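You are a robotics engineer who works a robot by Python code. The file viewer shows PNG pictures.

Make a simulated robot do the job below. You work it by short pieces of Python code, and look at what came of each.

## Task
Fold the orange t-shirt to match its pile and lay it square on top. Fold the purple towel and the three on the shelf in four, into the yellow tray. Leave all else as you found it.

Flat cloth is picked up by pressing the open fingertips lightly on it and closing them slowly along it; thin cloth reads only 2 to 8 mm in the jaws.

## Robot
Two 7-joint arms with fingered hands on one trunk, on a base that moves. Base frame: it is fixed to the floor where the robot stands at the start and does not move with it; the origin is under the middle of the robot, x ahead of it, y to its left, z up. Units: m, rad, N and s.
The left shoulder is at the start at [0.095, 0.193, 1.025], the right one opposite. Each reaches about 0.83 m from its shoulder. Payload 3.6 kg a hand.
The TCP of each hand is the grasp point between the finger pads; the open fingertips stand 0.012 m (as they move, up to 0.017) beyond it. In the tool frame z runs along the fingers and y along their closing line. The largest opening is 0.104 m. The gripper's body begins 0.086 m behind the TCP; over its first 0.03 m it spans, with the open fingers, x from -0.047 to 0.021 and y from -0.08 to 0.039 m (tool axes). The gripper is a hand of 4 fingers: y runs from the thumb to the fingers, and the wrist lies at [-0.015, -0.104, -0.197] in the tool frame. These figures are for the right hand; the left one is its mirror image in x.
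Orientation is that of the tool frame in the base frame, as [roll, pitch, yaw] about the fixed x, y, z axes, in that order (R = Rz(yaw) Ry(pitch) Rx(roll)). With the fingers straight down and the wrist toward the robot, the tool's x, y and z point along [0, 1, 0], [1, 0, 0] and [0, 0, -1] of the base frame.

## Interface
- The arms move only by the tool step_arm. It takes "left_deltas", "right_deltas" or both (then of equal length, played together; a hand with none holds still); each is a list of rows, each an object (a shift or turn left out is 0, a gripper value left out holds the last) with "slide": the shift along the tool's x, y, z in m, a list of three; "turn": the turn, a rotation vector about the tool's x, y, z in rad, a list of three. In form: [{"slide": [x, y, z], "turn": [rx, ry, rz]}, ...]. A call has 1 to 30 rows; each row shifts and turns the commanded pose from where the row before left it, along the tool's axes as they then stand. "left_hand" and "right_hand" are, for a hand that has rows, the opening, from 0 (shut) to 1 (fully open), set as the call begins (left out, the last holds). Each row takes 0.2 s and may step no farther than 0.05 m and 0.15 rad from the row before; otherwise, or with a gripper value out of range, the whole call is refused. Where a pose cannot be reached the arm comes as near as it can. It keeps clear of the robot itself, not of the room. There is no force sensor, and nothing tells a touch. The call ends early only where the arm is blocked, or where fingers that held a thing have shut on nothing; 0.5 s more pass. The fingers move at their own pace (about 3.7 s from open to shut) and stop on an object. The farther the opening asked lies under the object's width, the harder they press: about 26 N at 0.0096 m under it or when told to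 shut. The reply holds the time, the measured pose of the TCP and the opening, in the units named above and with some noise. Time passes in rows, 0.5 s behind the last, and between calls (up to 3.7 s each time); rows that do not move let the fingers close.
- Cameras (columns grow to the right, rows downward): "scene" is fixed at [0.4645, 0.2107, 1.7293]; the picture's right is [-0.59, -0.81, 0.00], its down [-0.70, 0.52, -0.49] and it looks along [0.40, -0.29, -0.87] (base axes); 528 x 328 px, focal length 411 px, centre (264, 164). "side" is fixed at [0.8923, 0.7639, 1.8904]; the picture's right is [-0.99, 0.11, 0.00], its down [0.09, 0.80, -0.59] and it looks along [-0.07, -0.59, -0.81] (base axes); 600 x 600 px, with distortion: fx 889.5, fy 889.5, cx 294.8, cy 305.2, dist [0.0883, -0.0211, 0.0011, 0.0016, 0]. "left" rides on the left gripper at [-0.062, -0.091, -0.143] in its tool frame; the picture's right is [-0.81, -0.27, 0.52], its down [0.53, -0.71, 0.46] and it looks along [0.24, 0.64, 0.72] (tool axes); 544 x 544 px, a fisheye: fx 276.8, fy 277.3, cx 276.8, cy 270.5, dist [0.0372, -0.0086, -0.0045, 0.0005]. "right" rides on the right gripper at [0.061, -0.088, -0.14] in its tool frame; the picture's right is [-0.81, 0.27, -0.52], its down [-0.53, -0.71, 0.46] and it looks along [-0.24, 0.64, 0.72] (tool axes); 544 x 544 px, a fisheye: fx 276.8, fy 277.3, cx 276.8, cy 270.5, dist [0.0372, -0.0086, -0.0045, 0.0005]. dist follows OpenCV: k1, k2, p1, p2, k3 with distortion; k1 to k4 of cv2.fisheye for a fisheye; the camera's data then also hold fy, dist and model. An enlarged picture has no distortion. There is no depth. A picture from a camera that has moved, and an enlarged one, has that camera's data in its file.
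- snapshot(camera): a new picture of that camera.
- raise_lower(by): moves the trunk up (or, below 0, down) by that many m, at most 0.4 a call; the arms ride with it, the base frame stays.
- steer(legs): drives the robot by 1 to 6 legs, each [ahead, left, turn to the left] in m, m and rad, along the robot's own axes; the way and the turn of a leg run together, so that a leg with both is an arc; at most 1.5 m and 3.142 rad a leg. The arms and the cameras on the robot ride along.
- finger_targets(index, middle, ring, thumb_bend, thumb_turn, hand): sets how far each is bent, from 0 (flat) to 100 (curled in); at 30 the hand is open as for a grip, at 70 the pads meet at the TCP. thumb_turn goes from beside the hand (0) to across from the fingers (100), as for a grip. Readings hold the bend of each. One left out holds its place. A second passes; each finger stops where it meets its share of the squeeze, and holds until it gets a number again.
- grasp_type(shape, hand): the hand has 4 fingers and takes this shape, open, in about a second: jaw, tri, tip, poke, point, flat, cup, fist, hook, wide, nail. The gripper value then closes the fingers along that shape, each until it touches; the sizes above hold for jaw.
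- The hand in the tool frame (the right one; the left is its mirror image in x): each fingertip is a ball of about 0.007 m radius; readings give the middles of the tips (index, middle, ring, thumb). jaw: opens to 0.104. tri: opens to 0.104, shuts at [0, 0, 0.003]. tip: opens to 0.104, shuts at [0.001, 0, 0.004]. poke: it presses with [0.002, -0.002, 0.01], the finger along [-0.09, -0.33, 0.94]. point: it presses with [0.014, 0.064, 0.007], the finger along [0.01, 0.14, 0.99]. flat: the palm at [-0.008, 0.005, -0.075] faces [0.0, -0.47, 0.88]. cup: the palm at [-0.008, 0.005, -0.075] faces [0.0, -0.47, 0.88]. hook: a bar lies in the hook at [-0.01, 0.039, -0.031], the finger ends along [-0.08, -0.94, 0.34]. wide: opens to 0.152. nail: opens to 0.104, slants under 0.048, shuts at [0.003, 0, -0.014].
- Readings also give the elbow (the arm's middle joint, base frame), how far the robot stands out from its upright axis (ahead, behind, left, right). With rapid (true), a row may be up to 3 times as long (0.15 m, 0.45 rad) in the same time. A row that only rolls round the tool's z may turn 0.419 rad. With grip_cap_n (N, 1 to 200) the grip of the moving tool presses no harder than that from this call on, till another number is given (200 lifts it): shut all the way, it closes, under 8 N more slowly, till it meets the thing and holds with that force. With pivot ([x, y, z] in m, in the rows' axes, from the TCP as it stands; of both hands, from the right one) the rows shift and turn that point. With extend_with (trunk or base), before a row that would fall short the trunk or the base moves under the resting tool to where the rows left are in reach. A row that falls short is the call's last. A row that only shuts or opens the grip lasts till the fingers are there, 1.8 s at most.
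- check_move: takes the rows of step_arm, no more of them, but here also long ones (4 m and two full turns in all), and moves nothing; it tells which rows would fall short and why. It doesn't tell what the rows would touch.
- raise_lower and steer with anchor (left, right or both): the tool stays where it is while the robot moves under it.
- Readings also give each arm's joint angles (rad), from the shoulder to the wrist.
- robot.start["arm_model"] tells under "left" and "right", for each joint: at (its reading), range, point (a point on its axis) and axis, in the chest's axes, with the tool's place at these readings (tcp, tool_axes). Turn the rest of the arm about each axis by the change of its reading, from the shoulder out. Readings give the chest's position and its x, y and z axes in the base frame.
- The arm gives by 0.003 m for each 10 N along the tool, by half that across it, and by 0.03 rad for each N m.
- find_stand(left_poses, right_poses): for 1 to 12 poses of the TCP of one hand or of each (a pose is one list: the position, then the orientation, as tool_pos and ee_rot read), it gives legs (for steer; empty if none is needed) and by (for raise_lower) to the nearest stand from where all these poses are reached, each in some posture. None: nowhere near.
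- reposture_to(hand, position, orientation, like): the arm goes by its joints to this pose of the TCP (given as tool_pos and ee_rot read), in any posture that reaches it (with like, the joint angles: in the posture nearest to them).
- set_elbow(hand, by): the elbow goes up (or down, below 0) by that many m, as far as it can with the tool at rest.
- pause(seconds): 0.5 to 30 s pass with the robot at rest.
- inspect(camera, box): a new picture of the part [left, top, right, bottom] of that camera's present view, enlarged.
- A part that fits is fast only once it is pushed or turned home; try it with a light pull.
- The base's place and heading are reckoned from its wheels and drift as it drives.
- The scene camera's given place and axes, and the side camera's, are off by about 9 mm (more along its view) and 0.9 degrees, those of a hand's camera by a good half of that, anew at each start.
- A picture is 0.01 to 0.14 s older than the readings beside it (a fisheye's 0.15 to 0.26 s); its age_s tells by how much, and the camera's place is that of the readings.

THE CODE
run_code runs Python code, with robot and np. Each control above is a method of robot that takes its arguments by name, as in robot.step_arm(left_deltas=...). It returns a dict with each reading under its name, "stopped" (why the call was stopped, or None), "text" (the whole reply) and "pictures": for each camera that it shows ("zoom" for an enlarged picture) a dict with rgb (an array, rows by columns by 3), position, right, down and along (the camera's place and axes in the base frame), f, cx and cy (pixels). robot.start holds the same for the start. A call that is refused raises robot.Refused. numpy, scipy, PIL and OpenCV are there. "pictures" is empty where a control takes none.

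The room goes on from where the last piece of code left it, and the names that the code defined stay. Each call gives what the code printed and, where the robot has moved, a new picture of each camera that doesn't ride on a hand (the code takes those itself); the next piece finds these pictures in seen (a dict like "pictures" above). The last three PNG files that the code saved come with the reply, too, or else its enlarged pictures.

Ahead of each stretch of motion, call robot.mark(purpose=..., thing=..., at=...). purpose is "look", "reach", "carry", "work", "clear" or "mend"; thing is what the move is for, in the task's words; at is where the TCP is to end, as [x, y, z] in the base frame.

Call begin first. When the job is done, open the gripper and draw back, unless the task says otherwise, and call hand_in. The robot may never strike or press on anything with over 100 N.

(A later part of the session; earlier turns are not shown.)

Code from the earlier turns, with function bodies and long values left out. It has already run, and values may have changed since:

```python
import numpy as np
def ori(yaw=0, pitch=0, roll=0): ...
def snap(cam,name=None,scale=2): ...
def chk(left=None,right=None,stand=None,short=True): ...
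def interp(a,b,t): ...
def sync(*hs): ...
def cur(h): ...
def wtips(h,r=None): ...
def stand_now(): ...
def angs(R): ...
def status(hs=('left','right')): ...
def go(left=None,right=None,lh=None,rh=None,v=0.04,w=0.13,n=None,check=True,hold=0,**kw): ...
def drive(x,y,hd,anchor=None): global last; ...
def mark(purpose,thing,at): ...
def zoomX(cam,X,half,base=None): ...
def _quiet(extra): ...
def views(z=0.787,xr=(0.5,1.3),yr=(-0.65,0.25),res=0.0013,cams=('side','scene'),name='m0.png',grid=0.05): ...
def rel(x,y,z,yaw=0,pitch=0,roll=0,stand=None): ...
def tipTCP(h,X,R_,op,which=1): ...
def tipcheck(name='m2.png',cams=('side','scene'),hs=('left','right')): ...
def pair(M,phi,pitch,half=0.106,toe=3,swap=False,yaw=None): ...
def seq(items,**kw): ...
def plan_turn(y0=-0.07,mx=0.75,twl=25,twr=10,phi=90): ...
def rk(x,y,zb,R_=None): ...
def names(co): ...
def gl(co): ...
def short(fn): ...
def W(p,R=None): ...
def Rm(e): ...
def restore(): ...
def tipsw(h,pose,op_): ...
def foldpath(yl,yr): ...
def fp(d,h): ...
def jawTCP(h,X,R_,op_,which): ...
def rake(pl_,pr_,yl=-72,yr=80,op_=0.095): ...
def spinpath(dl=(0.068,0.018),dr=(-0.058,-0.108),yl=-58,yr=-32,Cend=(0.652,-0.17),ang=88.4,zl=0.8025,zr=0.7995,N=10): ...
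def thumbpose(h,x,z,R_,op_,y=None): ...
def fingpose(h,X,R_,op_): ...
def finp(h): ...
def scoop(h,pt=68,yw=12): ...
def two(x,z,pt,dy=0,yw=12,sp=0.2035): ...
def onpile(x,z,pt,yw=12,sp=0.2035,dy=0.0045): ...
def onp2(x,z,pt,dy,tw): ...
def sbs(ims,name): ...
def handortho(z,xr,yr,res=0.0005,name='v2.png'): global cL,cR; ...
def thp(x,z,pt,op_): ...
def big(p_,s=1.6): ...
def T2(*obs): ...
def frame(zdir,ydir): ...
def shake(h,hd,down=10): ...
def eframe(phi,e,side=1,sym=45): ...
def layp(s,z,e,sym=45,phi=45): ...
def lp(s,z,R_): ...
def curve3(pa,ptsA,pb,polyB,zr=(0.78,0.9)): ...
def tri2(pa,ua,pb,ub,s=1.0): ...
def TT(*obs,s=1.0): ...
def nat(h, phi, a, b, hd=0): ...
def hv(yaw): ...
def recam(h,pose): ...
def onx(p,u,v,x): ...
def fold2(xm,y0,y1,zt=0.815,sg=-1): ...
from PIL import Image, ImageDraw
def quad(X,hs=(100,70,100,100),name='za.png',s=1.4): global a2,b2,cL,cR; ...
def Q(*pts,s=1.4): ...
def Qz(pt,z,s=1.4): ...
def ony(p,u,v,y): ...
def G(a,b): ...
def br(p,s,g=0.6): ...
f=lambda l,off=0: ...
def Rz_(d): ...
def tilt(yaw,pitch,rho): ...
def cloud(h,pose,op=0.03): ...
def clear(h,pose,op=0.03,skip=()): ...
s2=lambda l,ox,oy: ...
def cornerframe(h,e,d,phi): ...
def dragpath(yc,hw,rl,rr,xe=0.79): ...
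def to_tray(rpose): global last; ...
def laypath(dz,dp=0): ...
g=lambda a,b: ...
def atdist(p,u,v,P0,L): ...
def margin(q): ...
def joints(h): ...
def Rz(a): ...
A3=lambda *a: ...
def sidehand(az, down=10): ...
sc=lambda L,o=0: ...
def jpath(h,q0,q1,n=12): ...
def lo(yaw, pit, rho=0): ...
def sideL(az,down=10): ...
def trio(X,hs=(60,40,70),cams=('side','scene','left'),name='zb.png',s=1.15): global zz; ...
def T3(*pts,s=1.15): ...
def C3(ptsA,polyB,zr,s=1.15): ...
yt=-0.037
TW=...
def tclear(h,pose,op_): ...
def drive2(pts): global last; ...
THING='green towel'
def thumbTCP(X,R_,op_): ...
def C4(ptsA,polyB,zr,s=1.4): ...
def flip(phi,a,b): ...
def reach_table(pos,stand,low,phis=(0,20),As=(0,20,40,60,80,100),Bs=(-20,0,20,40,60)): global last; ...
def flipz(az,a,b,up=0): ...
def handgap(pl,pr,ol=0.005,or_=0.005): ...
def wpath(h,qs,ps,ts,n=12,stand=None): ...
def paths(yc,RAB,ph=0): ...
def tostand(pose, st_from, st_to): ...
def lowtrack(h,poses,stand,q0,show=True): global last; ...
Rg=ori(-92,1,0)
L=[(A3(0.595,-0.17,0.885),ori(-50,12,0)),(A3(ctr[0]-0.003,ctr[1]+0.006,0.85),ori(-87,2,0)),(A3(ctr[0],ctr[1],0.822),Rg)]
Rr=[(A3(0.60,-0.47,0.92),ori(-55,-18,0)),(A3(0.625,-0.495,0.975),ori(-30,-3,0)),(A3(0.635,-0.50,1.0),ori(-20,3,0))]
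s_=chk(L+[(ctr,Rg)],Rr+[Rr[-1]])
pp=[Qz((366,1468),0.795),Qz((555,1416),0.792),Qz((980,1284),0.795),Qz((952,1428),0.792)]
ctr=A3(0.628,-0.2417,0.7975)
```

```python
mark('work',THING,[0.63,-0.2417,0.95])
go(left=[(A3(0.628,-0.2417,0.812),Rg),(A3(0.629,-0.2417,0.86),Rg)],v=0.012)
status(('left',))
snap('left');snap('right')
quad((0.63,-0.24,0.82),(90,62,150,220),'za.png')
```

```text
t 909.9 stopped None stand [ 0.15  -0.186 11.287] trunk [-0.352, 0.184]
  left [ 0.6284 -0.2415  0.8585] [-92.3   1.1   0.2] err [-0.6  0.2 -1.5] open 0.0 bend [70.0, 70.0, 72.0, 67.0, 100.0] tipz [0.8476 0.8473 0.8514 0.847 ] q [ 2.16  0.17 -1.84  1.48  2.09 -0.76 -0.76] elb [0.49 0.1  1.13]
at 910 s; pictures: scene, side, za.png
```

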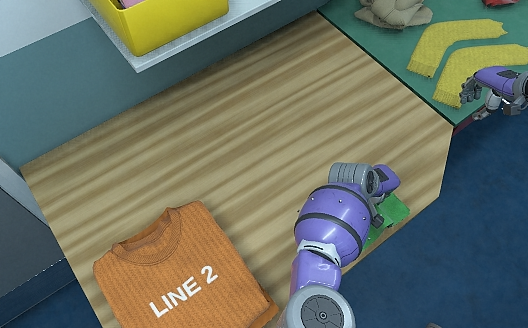

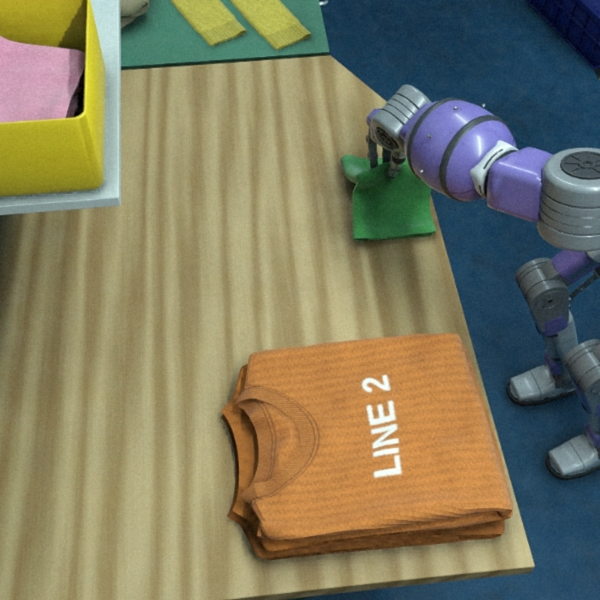

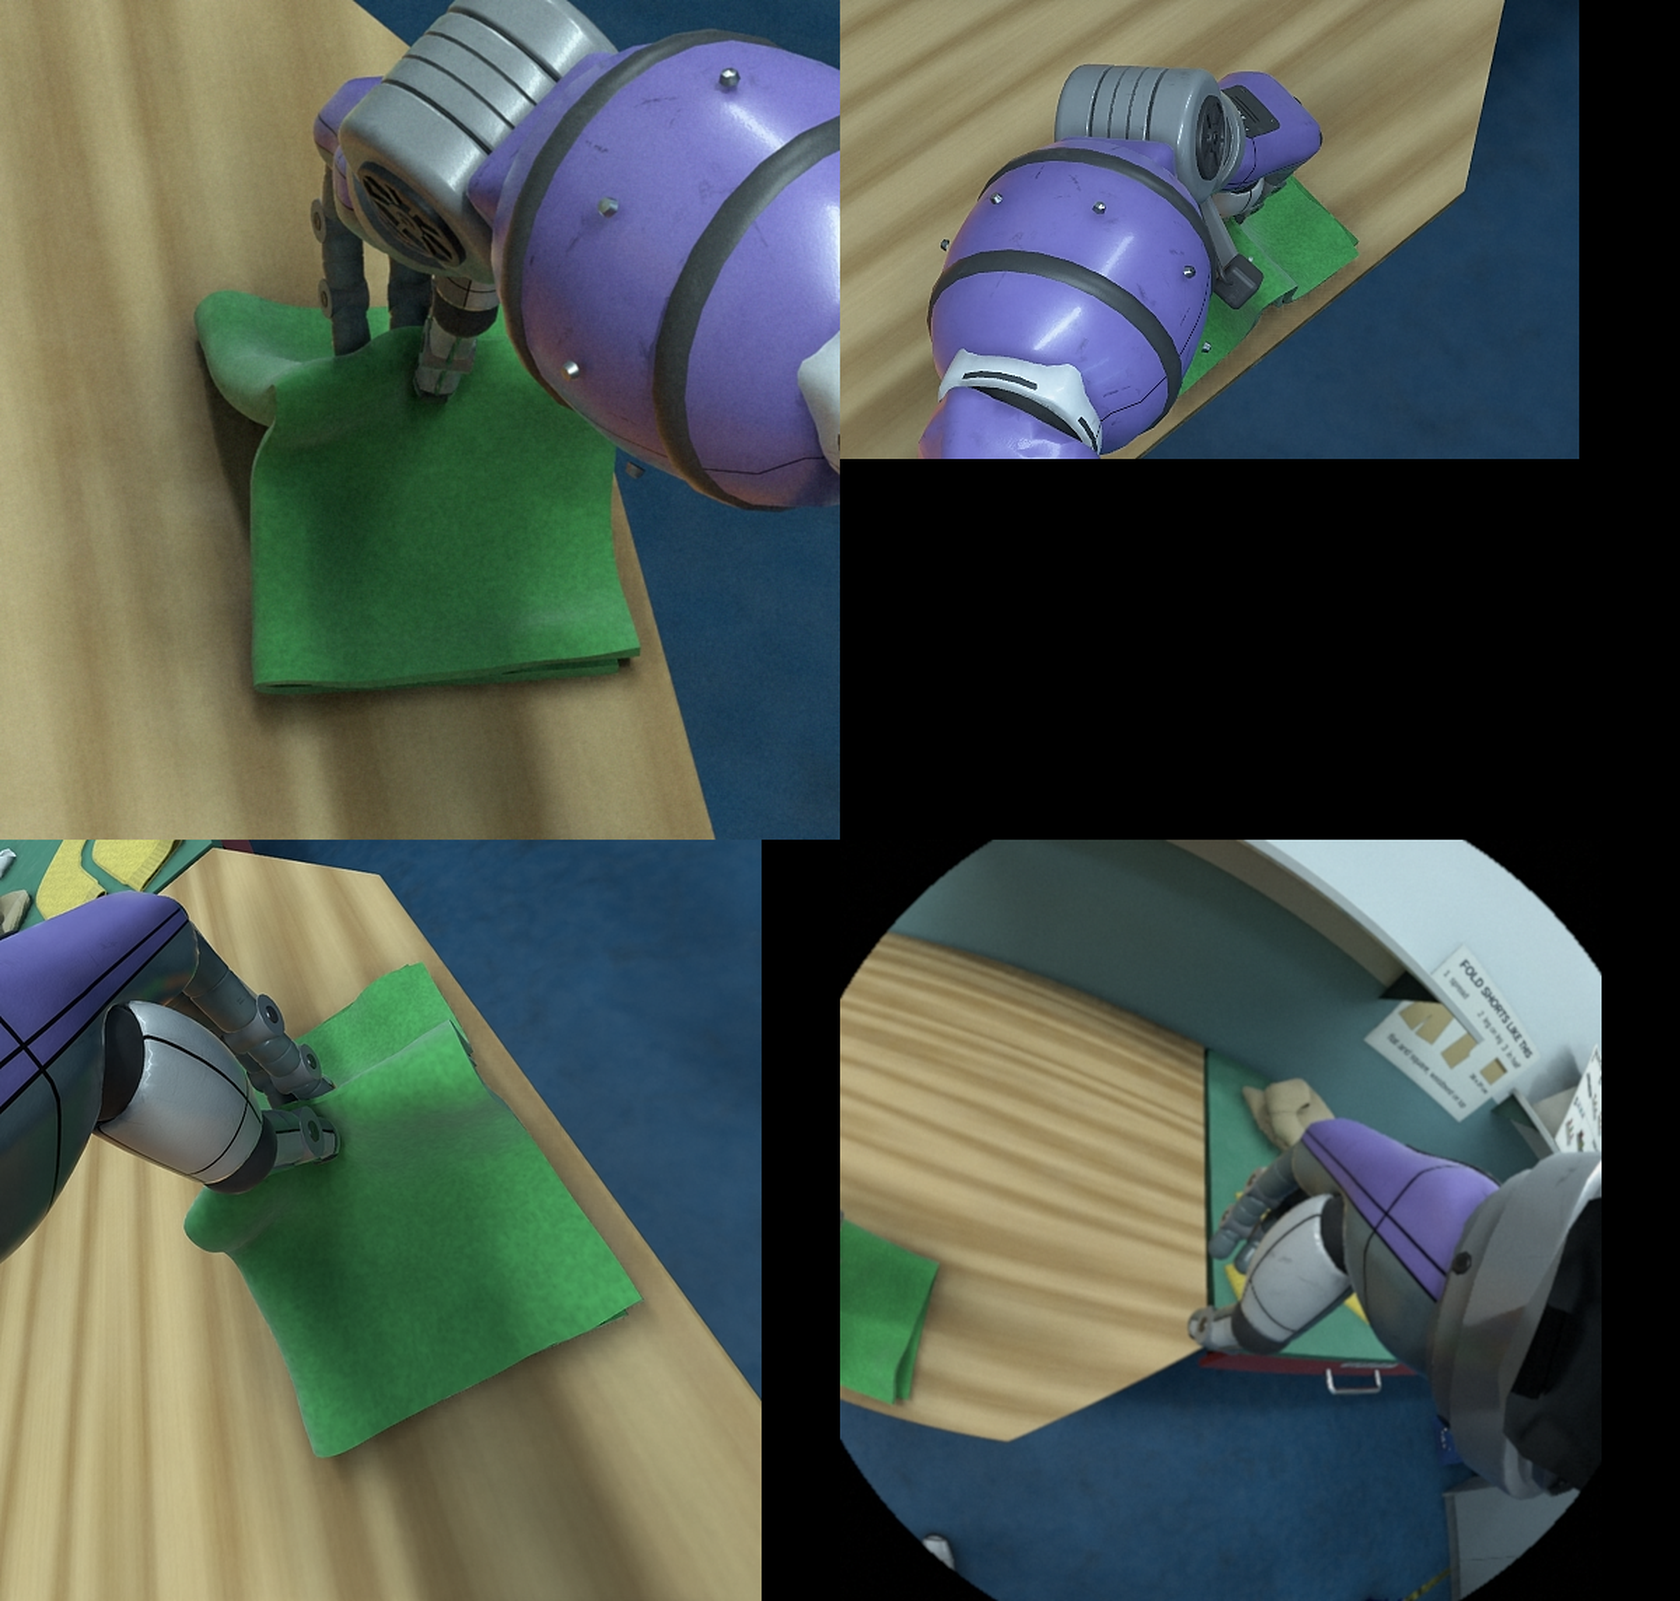

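```python
go(left=[(A3(0.63,-0.2417,0.955),Rg)],v=0.02)
status(('left',))
snap('left');snap('right')
quad((0.63,-0.24,0.89),(90,62,130,150),'za.png')
```

```text
t 911.5 stopped None stand [ 0.15  -0.186 11.287] trunk [-0.352, 0.184]
  left [ 0.6293 -0.2414  0.9538] [-92.3   1.1   0.3] err [-0.7  0.3 -1.2] open 0.0 bend [70.0, 70.0, 72.0, 67.0, 100.0] tipz [0.9429 0.9426 0.9467 0.9423] q [ 2.31  0.19 -1.74  1.49  2.17 -0.91 -0.69] elb [0.49 0.11 1.18]
at 912 s; pictures: scene, side, za.png
```

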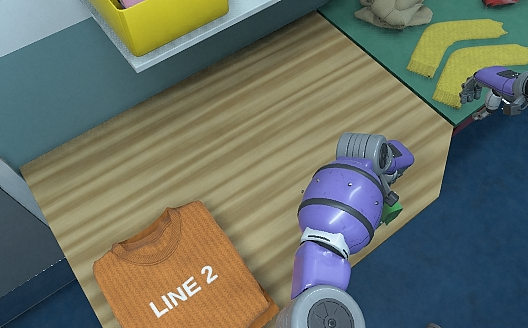

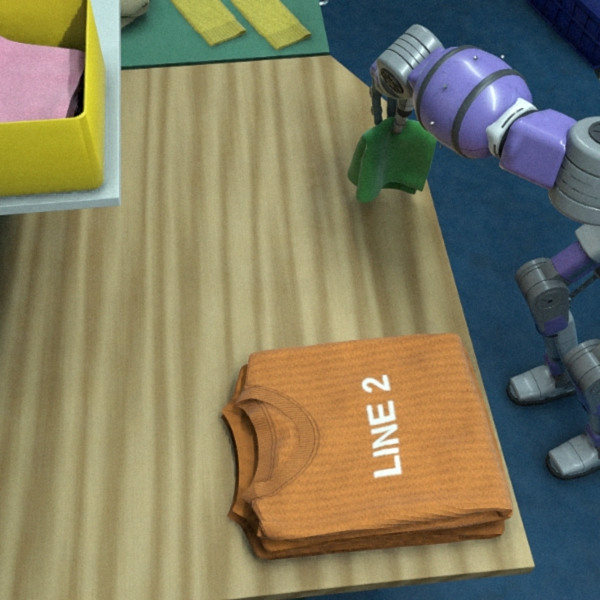

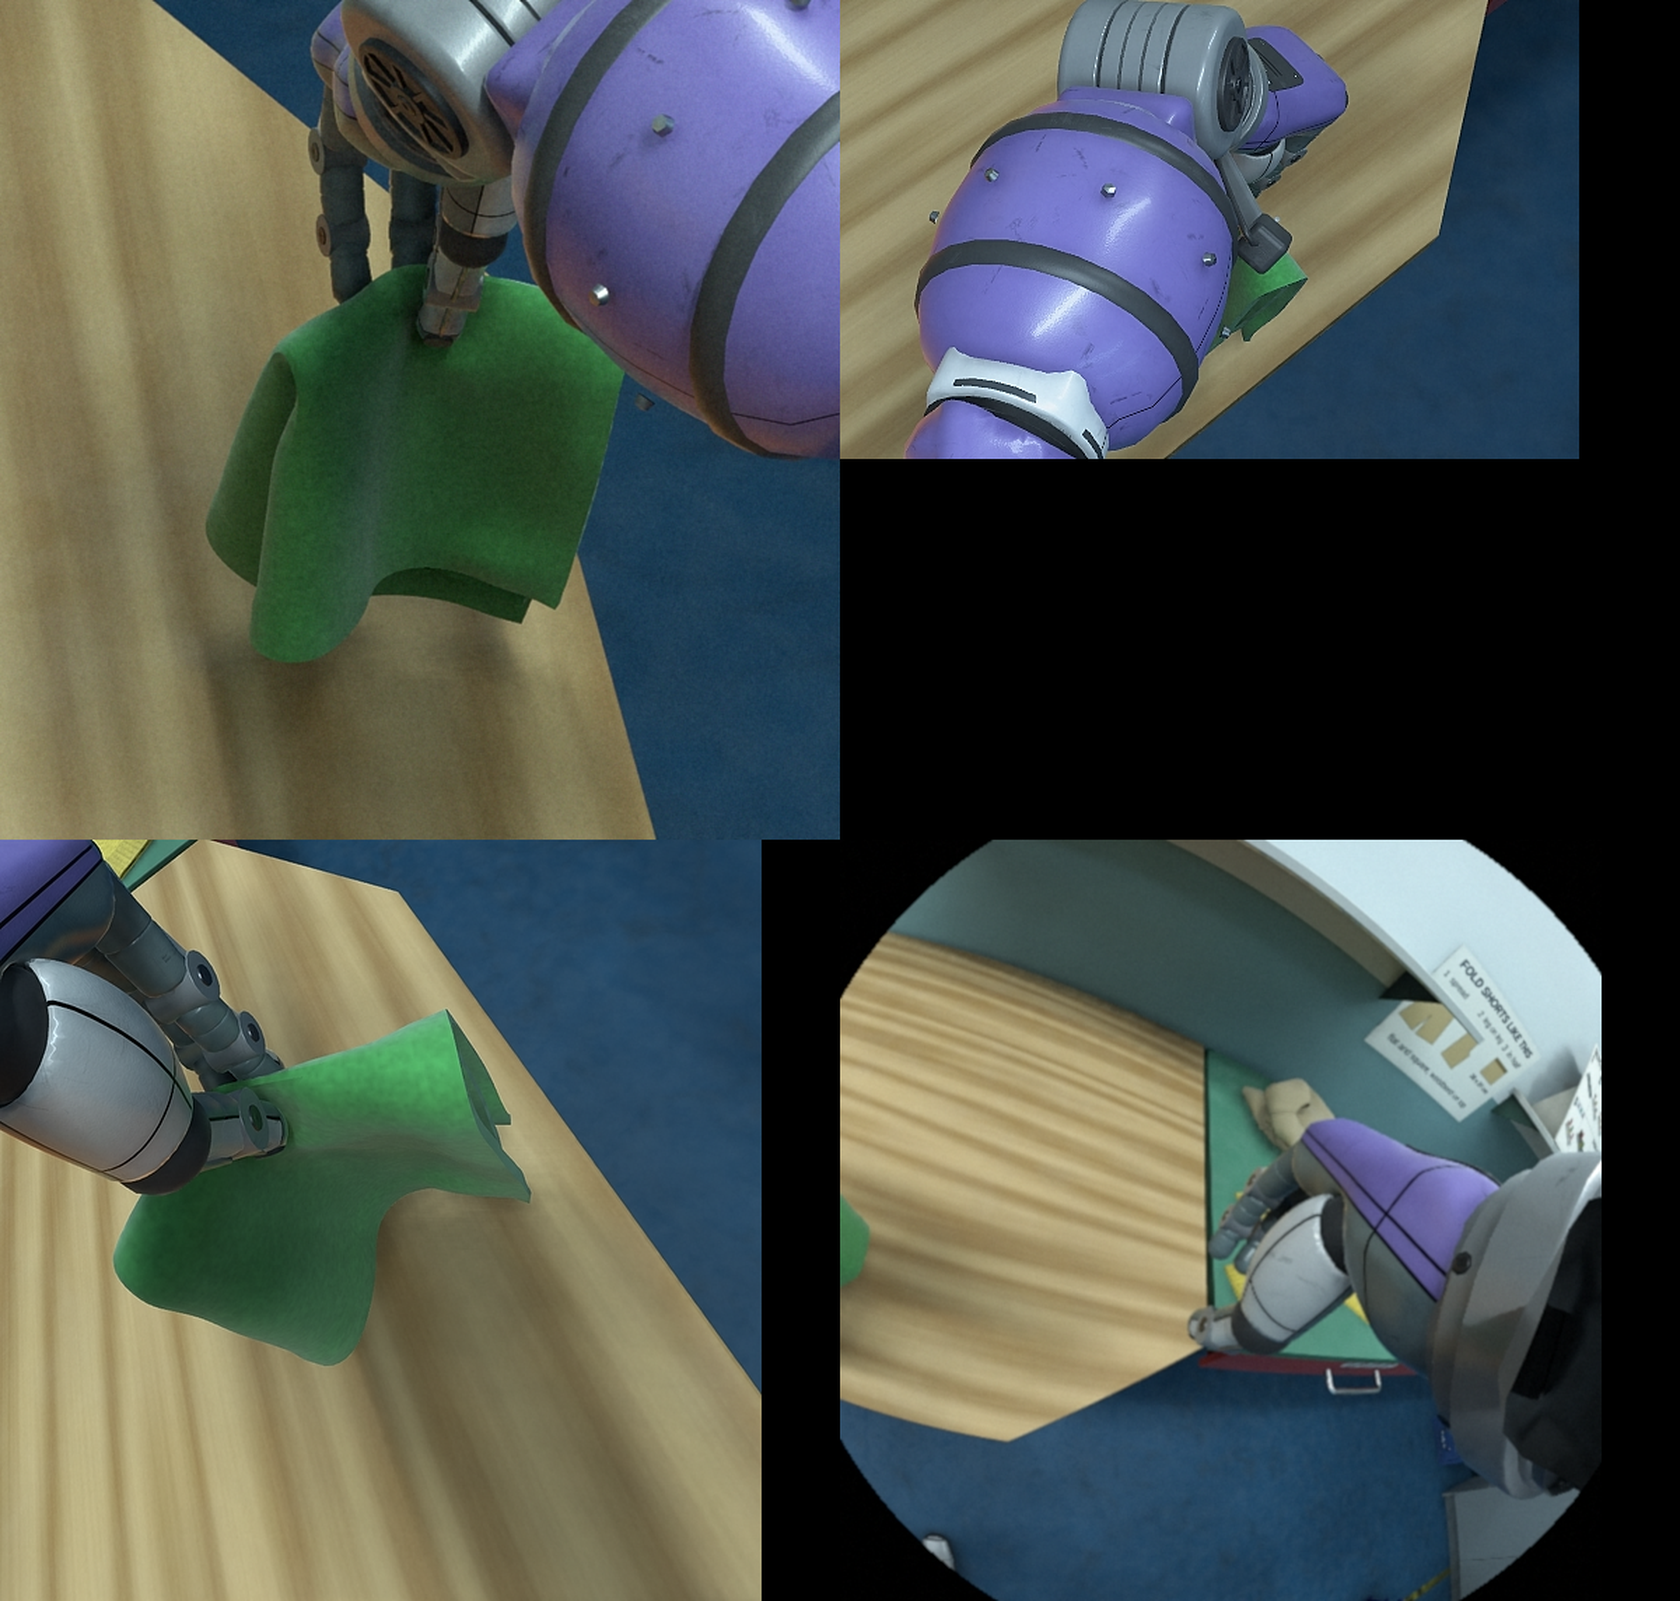

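```python
mark('carry',THING,[0.93,yt,1.347])
last=robot.raise_lower(by=0.18); print(last['stopped']); sync('left'); sync('right')
sn=tuple(stand_now()); TS=(0.478,-0.227,0.0)
e1=tostand((A3(0.925,yt,1.35),ori(0,1,0)),TS,sn); e2=tostand((A3(0.925,-0.62,1.337),ori(10,15,0)),TS,sn)
pl,Rl=cur('left'); pr,Rr0=cur('right')
L=[((pl+e1[0])/2+[0.02,0,0.02],ori((angs(Rl)[0]+angs(e1[1])[0])/2,4,0)),e1]
Rr=[((pr+e2[0])/2,interp((pr,Rr0),e2,0.5)[1]),e2]
print(e1[0],e2[0]); s_=chk(L,Rr); print(s_)
if s_.startswith('every'):
    ok=go(left=L,right=Rr,v=0.035)
    if ok: drive(*TS)
status()
snap('left');snap('right')
quad((1.03,yt,1.28),(220,130,220,220),'za.png')
```

```text
None
[0.55136584 0.08751558 1.35      ] [ 0.6654754  -0.48420814  1.337     ]
every row is in reach
t 921.4 stopped None stand [ 0.476 -0.228  0.172] trunk [-0.531, 0.005]
  left [ 0.9192 -0.0331  1.3508] [ 0.5  1.3 -0.2] err [0. 0. 0.] open 0.0 bend [71.0, 69.0, 71.0, 67.0, 100.0] tipz [1.3409 1.3375 1.3433 1.3402] q [ 1.95  0.86 -1.05  1.87  1.35 -1.82  0.91] elb [0.7  0.18 1.37]
  right [ 0.9217 -0.6162  1.3386] [10.4 15.4  0.1] err [0. 0. 0.] open 0.0295 bend [59.0, 58.0, 59.0, 58.0, 100.0] tipz [1.3335 1.3327 1.3364 1.3232] q [ 1.23  1.27 -0.28  1.79  1.4  -1.51  0.18] elb [ 0.59 -0.72  1.29]
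at 922 s; pictures: scene, side, za.png
```

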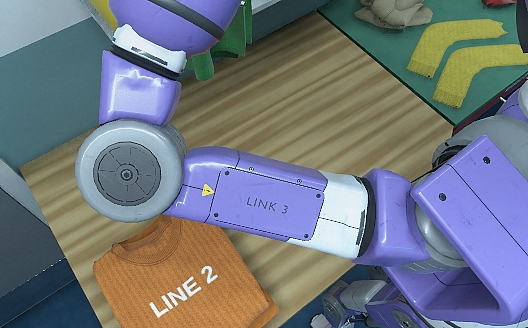

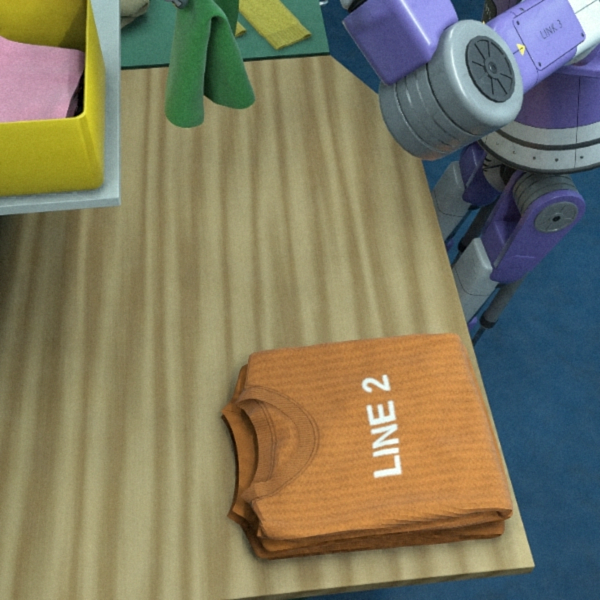

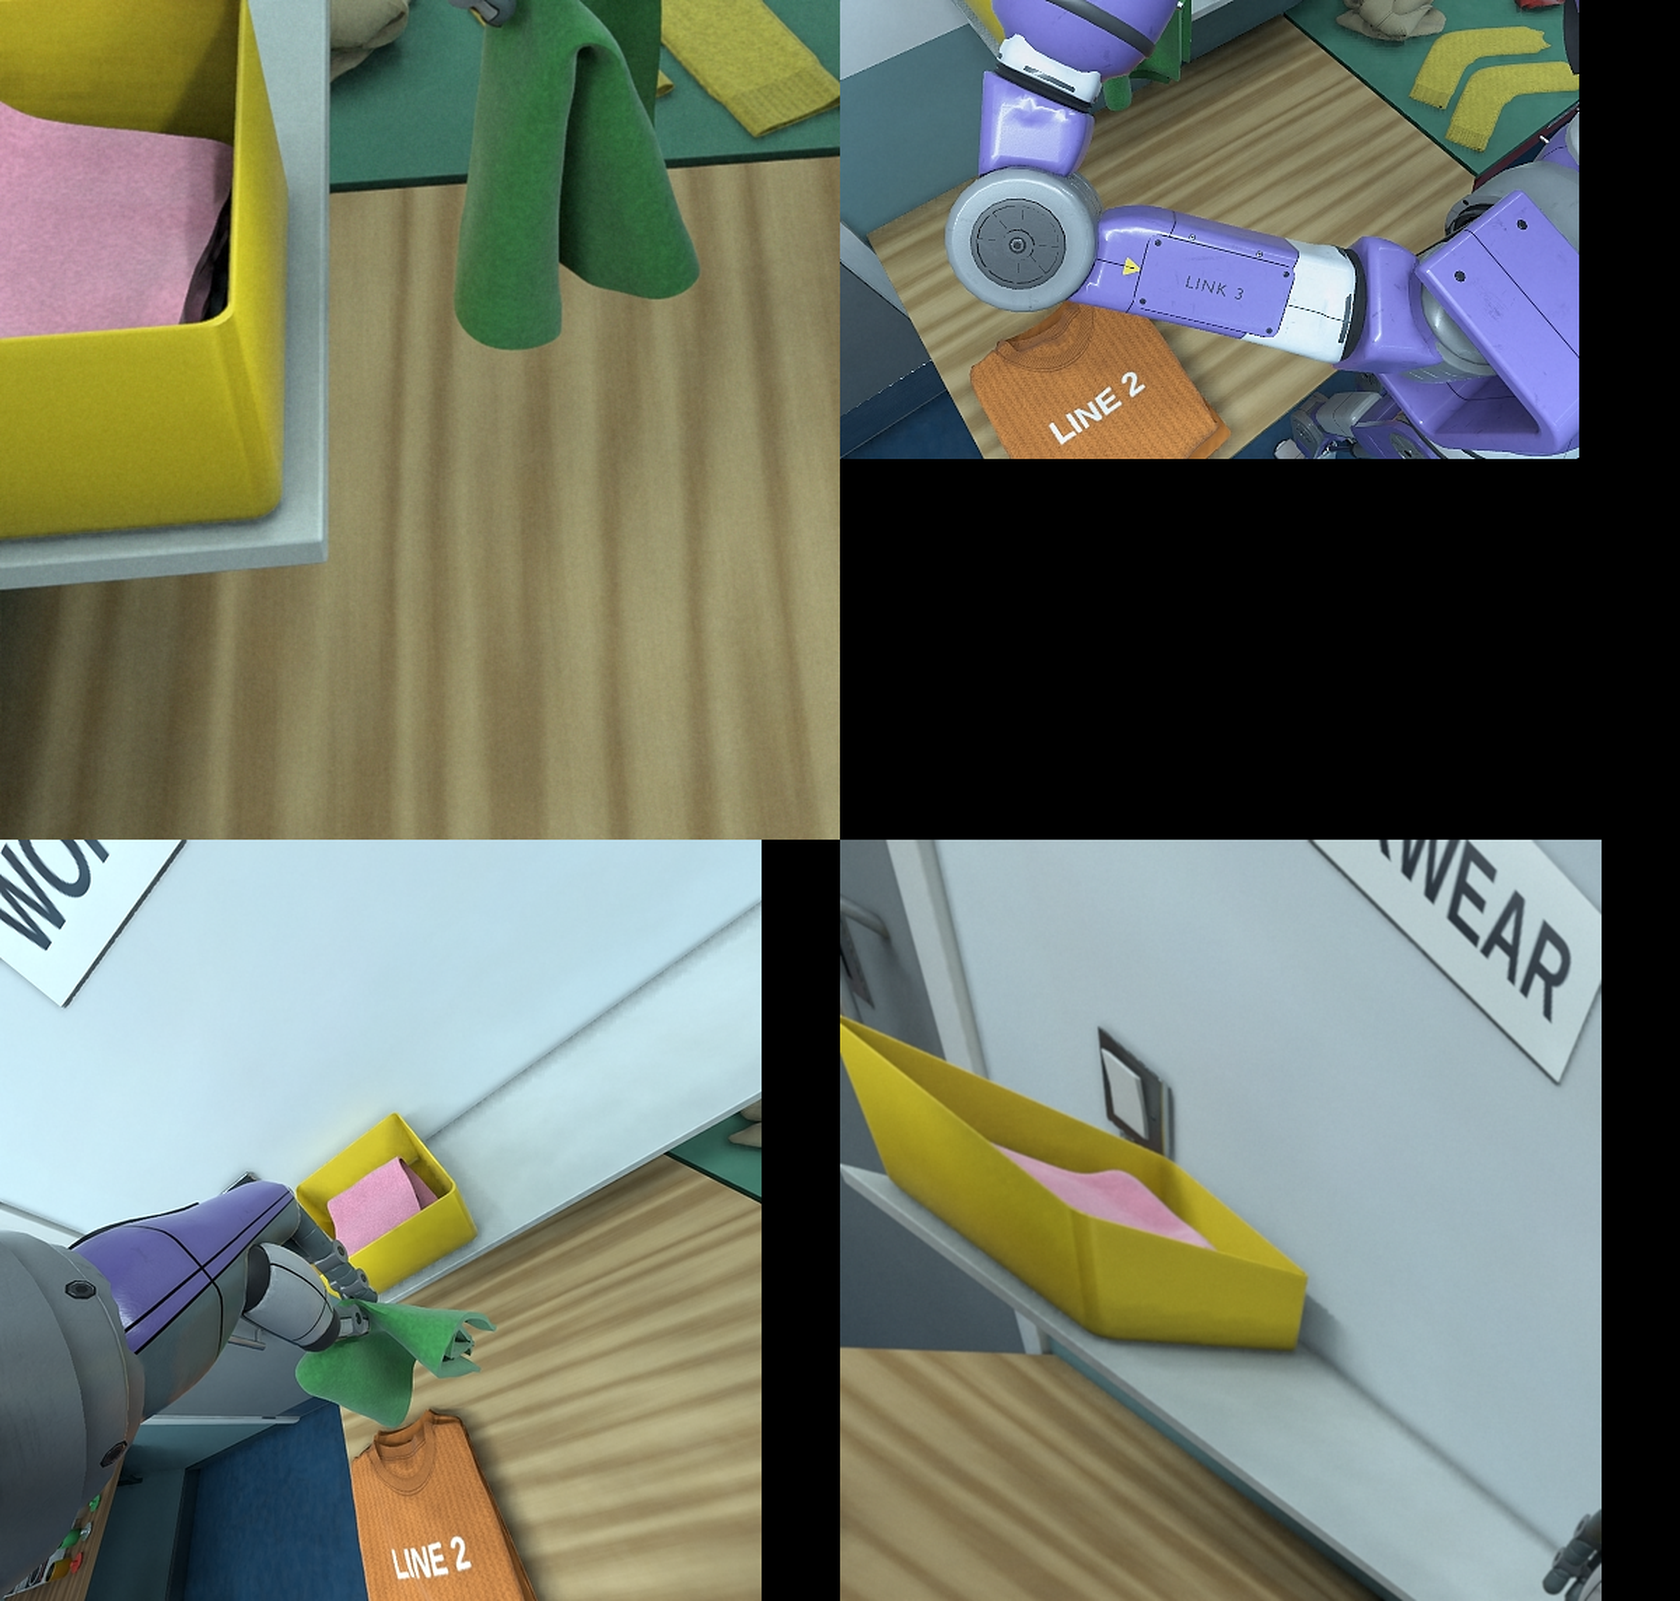

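```python
print('BR',Q((394,1113),(1305,1277)),Qz((394,1113),1.277))
print('FR',Q((459,1186),(1080,1213)),Qz((459,1186),1.277))
print('BL',Q((297,1189),(1170,1162)),Qz((297,1189),1.277))
print('FL side',Qz((232,318),1.277))
bl=snap('left'); z1=zoomX('left',(1.12,yt,1.25),60,base=bl); z2=zoomX('right',(1.12,yt,1.26),70,base=snap('right')); z3=zoomX('left',(0.92,yt,1.28),90,base=bl)
sbs([Image.fromarray(z['rgb']).resize((640,640),Image.LANCZOS) for z in (z1,z2,z3)],'zb.png')
```

```text
(array([ 1.2262, -0.1372,  1.2748]), array([1.4, 1.4]))
BR [ 1.2262 -0.1372  1.2748] [ 1.2251 -0.1372  1.277 ]
(array([ 1.025 , -0.1415,  1.2772]), array([0., 0.]))
FR [ 1.025  -0.1415  1.2772] [ 1.0253 -0.1415  1.277 ]
(array([1.2269, 0.0631, 1.2753]), array([0.6, 0.6]))
BL [1.2269 0.0631 1.2753] [1.2227 0.0615 1.277 ]
FL side [1.03   0.0691 1.277 ]
at 925 s; pictures: zb.png
```

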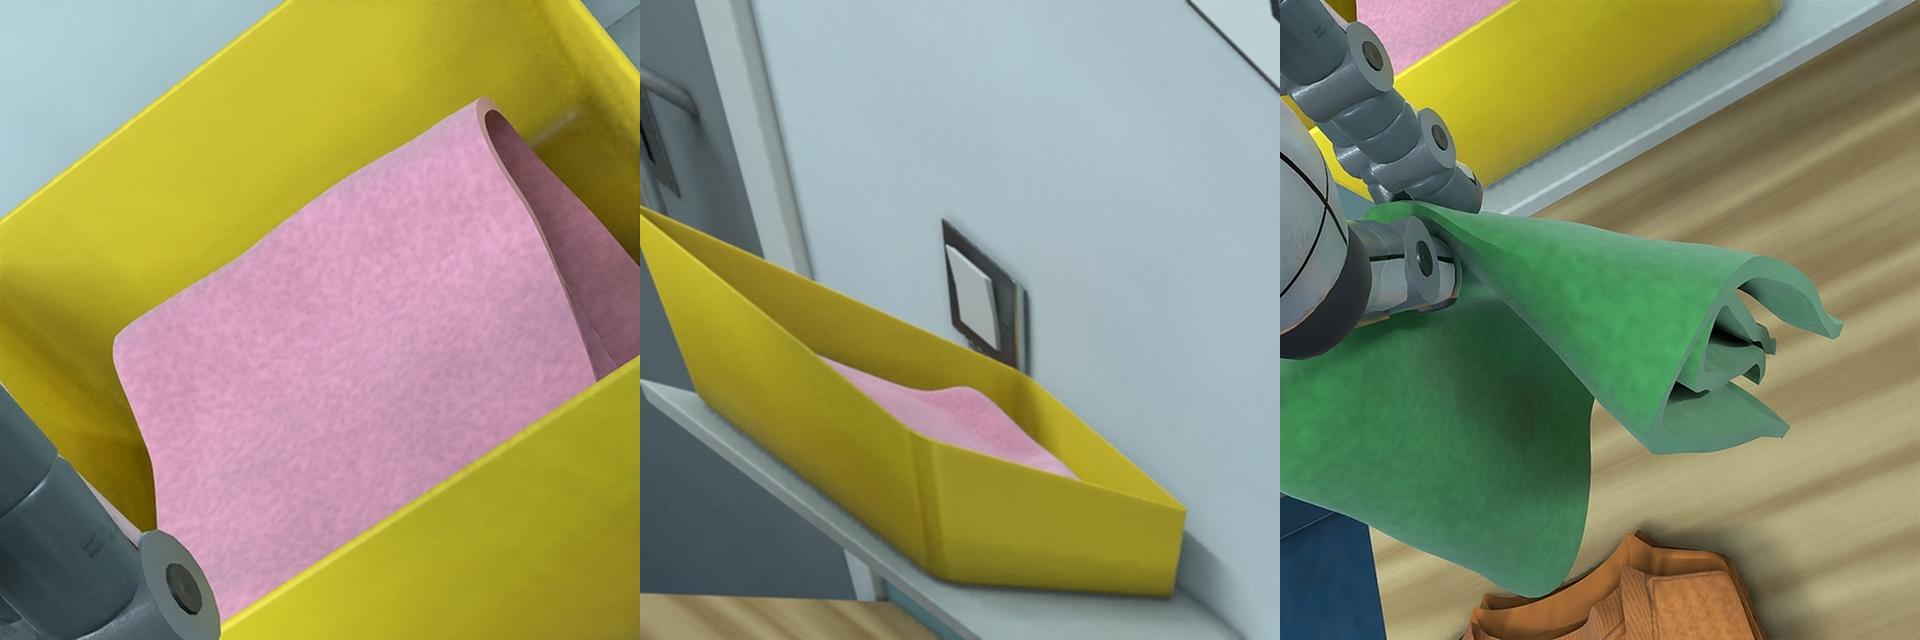

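```python
s=640/544
print(TT((z1,(122/s,335/s)),(z2,((965-640)/s,388/s))))
print(curve3(z2,[((u-640)/s,v/s) for u,v in [(820,356),(860,372),(900,389),(930,391),(960,387)]],z1,[(u/s,v/s) for u,v in [(487,100),(400,150),(300,205),(200,285),(122,330)]],zr=(1.2,1.3)))
print(TW)
PT=[(1.00,1.355,-5),(1.054,1.338,-9),(1.09,1.317,-8),(1.118,1.299,-4),(1.144,1.281,1),(1.166,1.269,7)]
L=[(A3(x,-0.039,z),ori(0,p,0)) for x,z,p in PT]
for l in L: print(l[0],tclear('left',l,0.005))
print(chk(L,None))
```

```text
(array([1.1502, 0.0147, 1.2639]), array([3.5, 3.5]))
(153.0, 302.59999999999997) [1.0628 0.0081 1.2495] 227.5
(187.0, 316.2) [1.0828 0.0108 1.247 ] 186.8
(221.0, 330.65) [1.106 0.015 1.243] 146.7
(246.5, 332.34999999999997) [1.1247 0.0155 1.249 ] 96.1
(272.0, 328.95) [1.1436 0.0134 1.261 ] 32.4
[array([1.06277432, 0.00808457, 1.2495    ]), array([1.08280483, 0.01075458, 1.247     ]), array([1.10599403, 0.01498011, 1.243     ]), array([1.12468408, 0.01545751, 1.249     ]), array([1.14364313, 0.01338329, 1.261     ])]
{'front': ((1.027, -0.138, 1.17), (1.033, 0.062, 1.278)), 'right': ((1.027, -0.139, 1.17), (1.229, -0.133, 1.278)), 'left': ((1.027, 0.057, 1.17), (1.229, 0.063, 1.278)), 'back': ((1.223, -0.138, 1.17), (1.229, 0.062, 1.278))}
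[ 1.    -0.039  1.355] {}
[ 1.054 -0.039  1.338] {}
[ 1.09  -0.039  1.317] {}
[ 1.118 -0.039  1.299] {}
[ 1.144 -0.039  1.281] {}
[ 1.166 -0.039  1.269] {'back': (0.037, 'indexPIP')}
every row is in reach
at 925 s; pictures: scene, side
```

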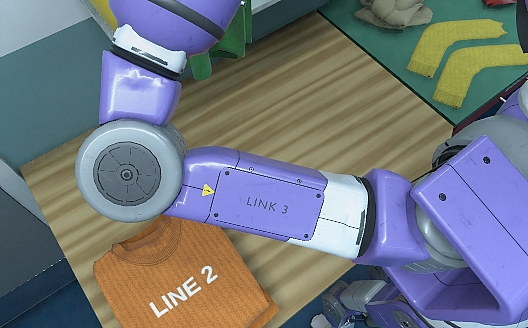

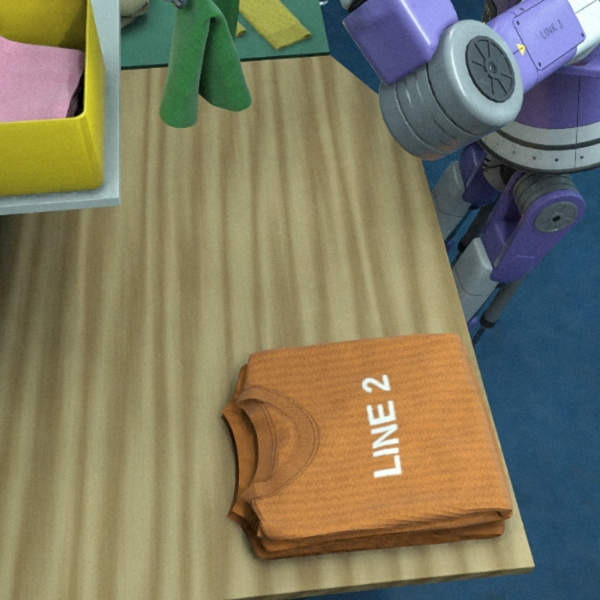

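```python
PT=[(1.00,1.355,-5),(1.054,1.338,-9),(1.09,1.319,-8),(1.118,1.303,-4)]
L=[(A3(x,-0.039,z),ori(0,p,0)) for x,z,p in PT]
mark('carry',THING,[1.165,-0.039,1.272])
go(left=L,v=0.018)
status(('left',))
snap('left');snap('right')
quad((1.08,yt,1.28),(140,130,150,70),'za.png')
```

```text
t 927.6 stopped None stand [ 0.476 -0.228  0.172] trunk [-0.531, 0.005]
  left [ 1.117  -0.0387  1.3034] [-0.2 -3.8  0.1] err [-1.   0.3  0.4] open 0.0 bend [71.0, 69.0, 71.0, 67.0, 100.0] tipz [1.2935 1.2896 1.2958 1.2939] q [ 1.92  0.36 -1.16  0.76  1.14 -1.5   0.34] elb [0.78 0.05 1.38]
at 928 s; pictures: scene, side, za.png
```

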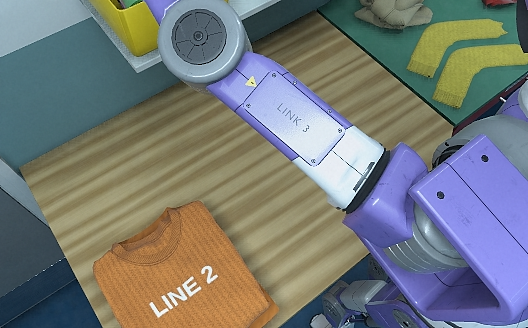

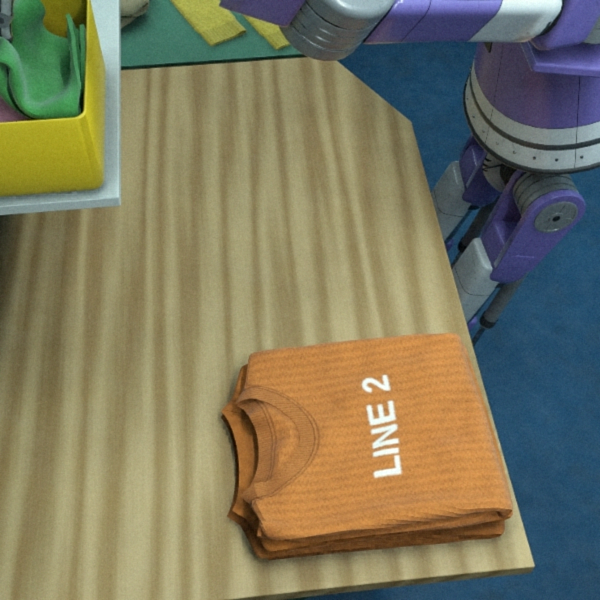

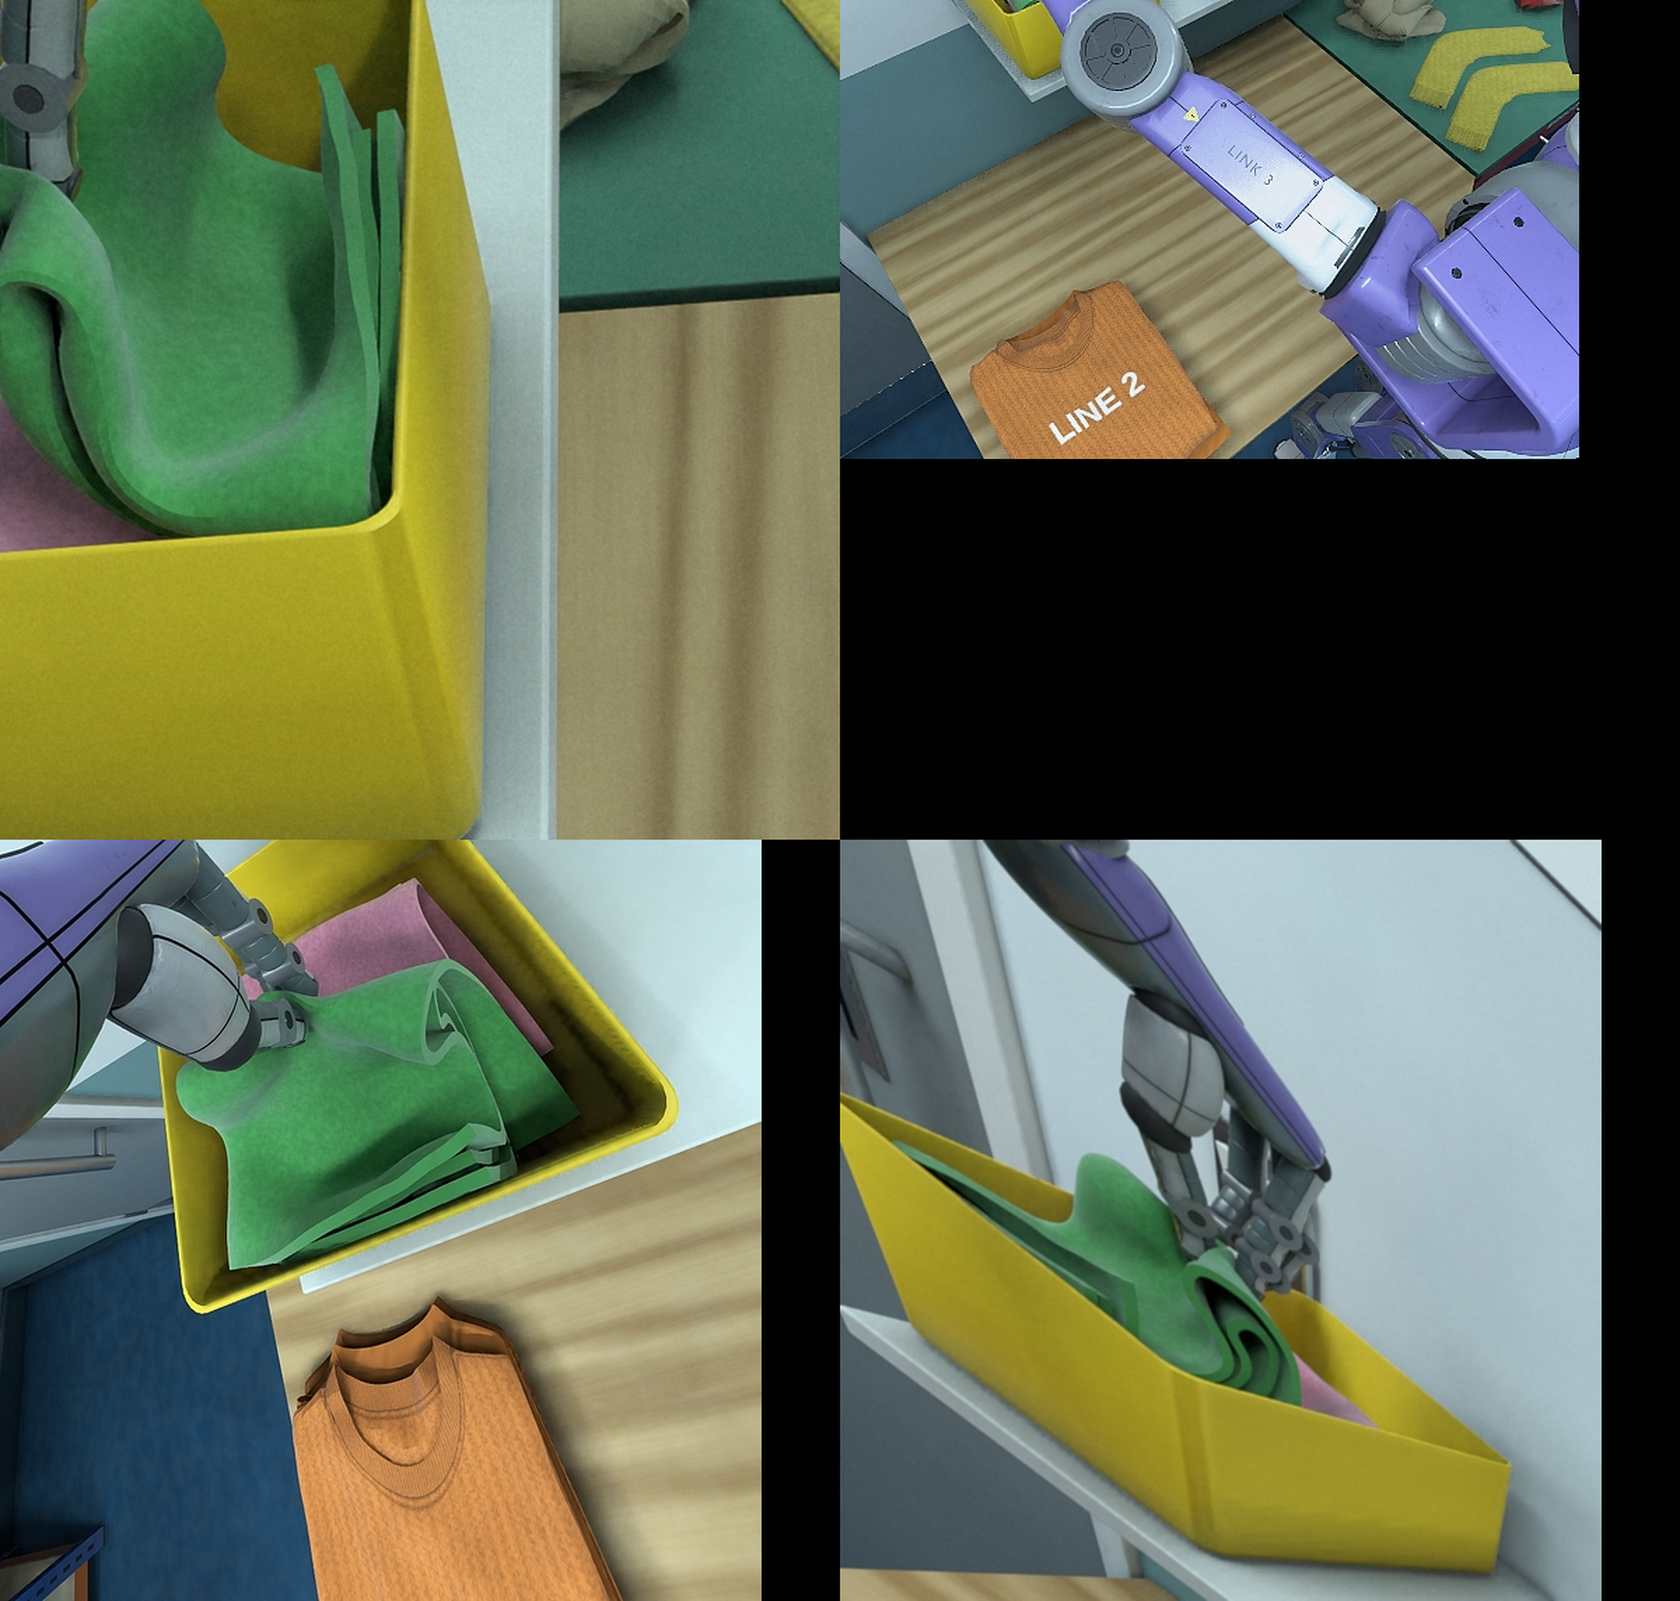

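```python
PT=[(1.145,1.294,1),(1.168,1.280,7)]
L=[(A3(x,-0.040,z),ori(0,p,0)) for x,z,p in PT]
print(chk(L,None))
go(left=L,v=0.012)
status(('left',))
snap('left');snap('right')
quad((1.10,yt,1.27),(140,130,150,70),'za.png')
```

```text
every row is in reach
t 929.7 stopped None stand [ 0.476 -0.228  0.172] trunk [-0.531, 0.005]
  left [ 1.1667 -0.0399  1.2815] [-0.2  7.2 -0.1] err [-1.3  0.1  1.5] open 0.0 bend [71.0, 68.0, 71.0, 67.0, 100.0] tipz [1.2716 1.2689 1.2741 1.2696] q [ 1.86  0.37 -1.23  0.78  1.09 -1.23  0.38] elb [0.78 0.05 1.36]
at 930 s; pictures: scene, side, za.png
```

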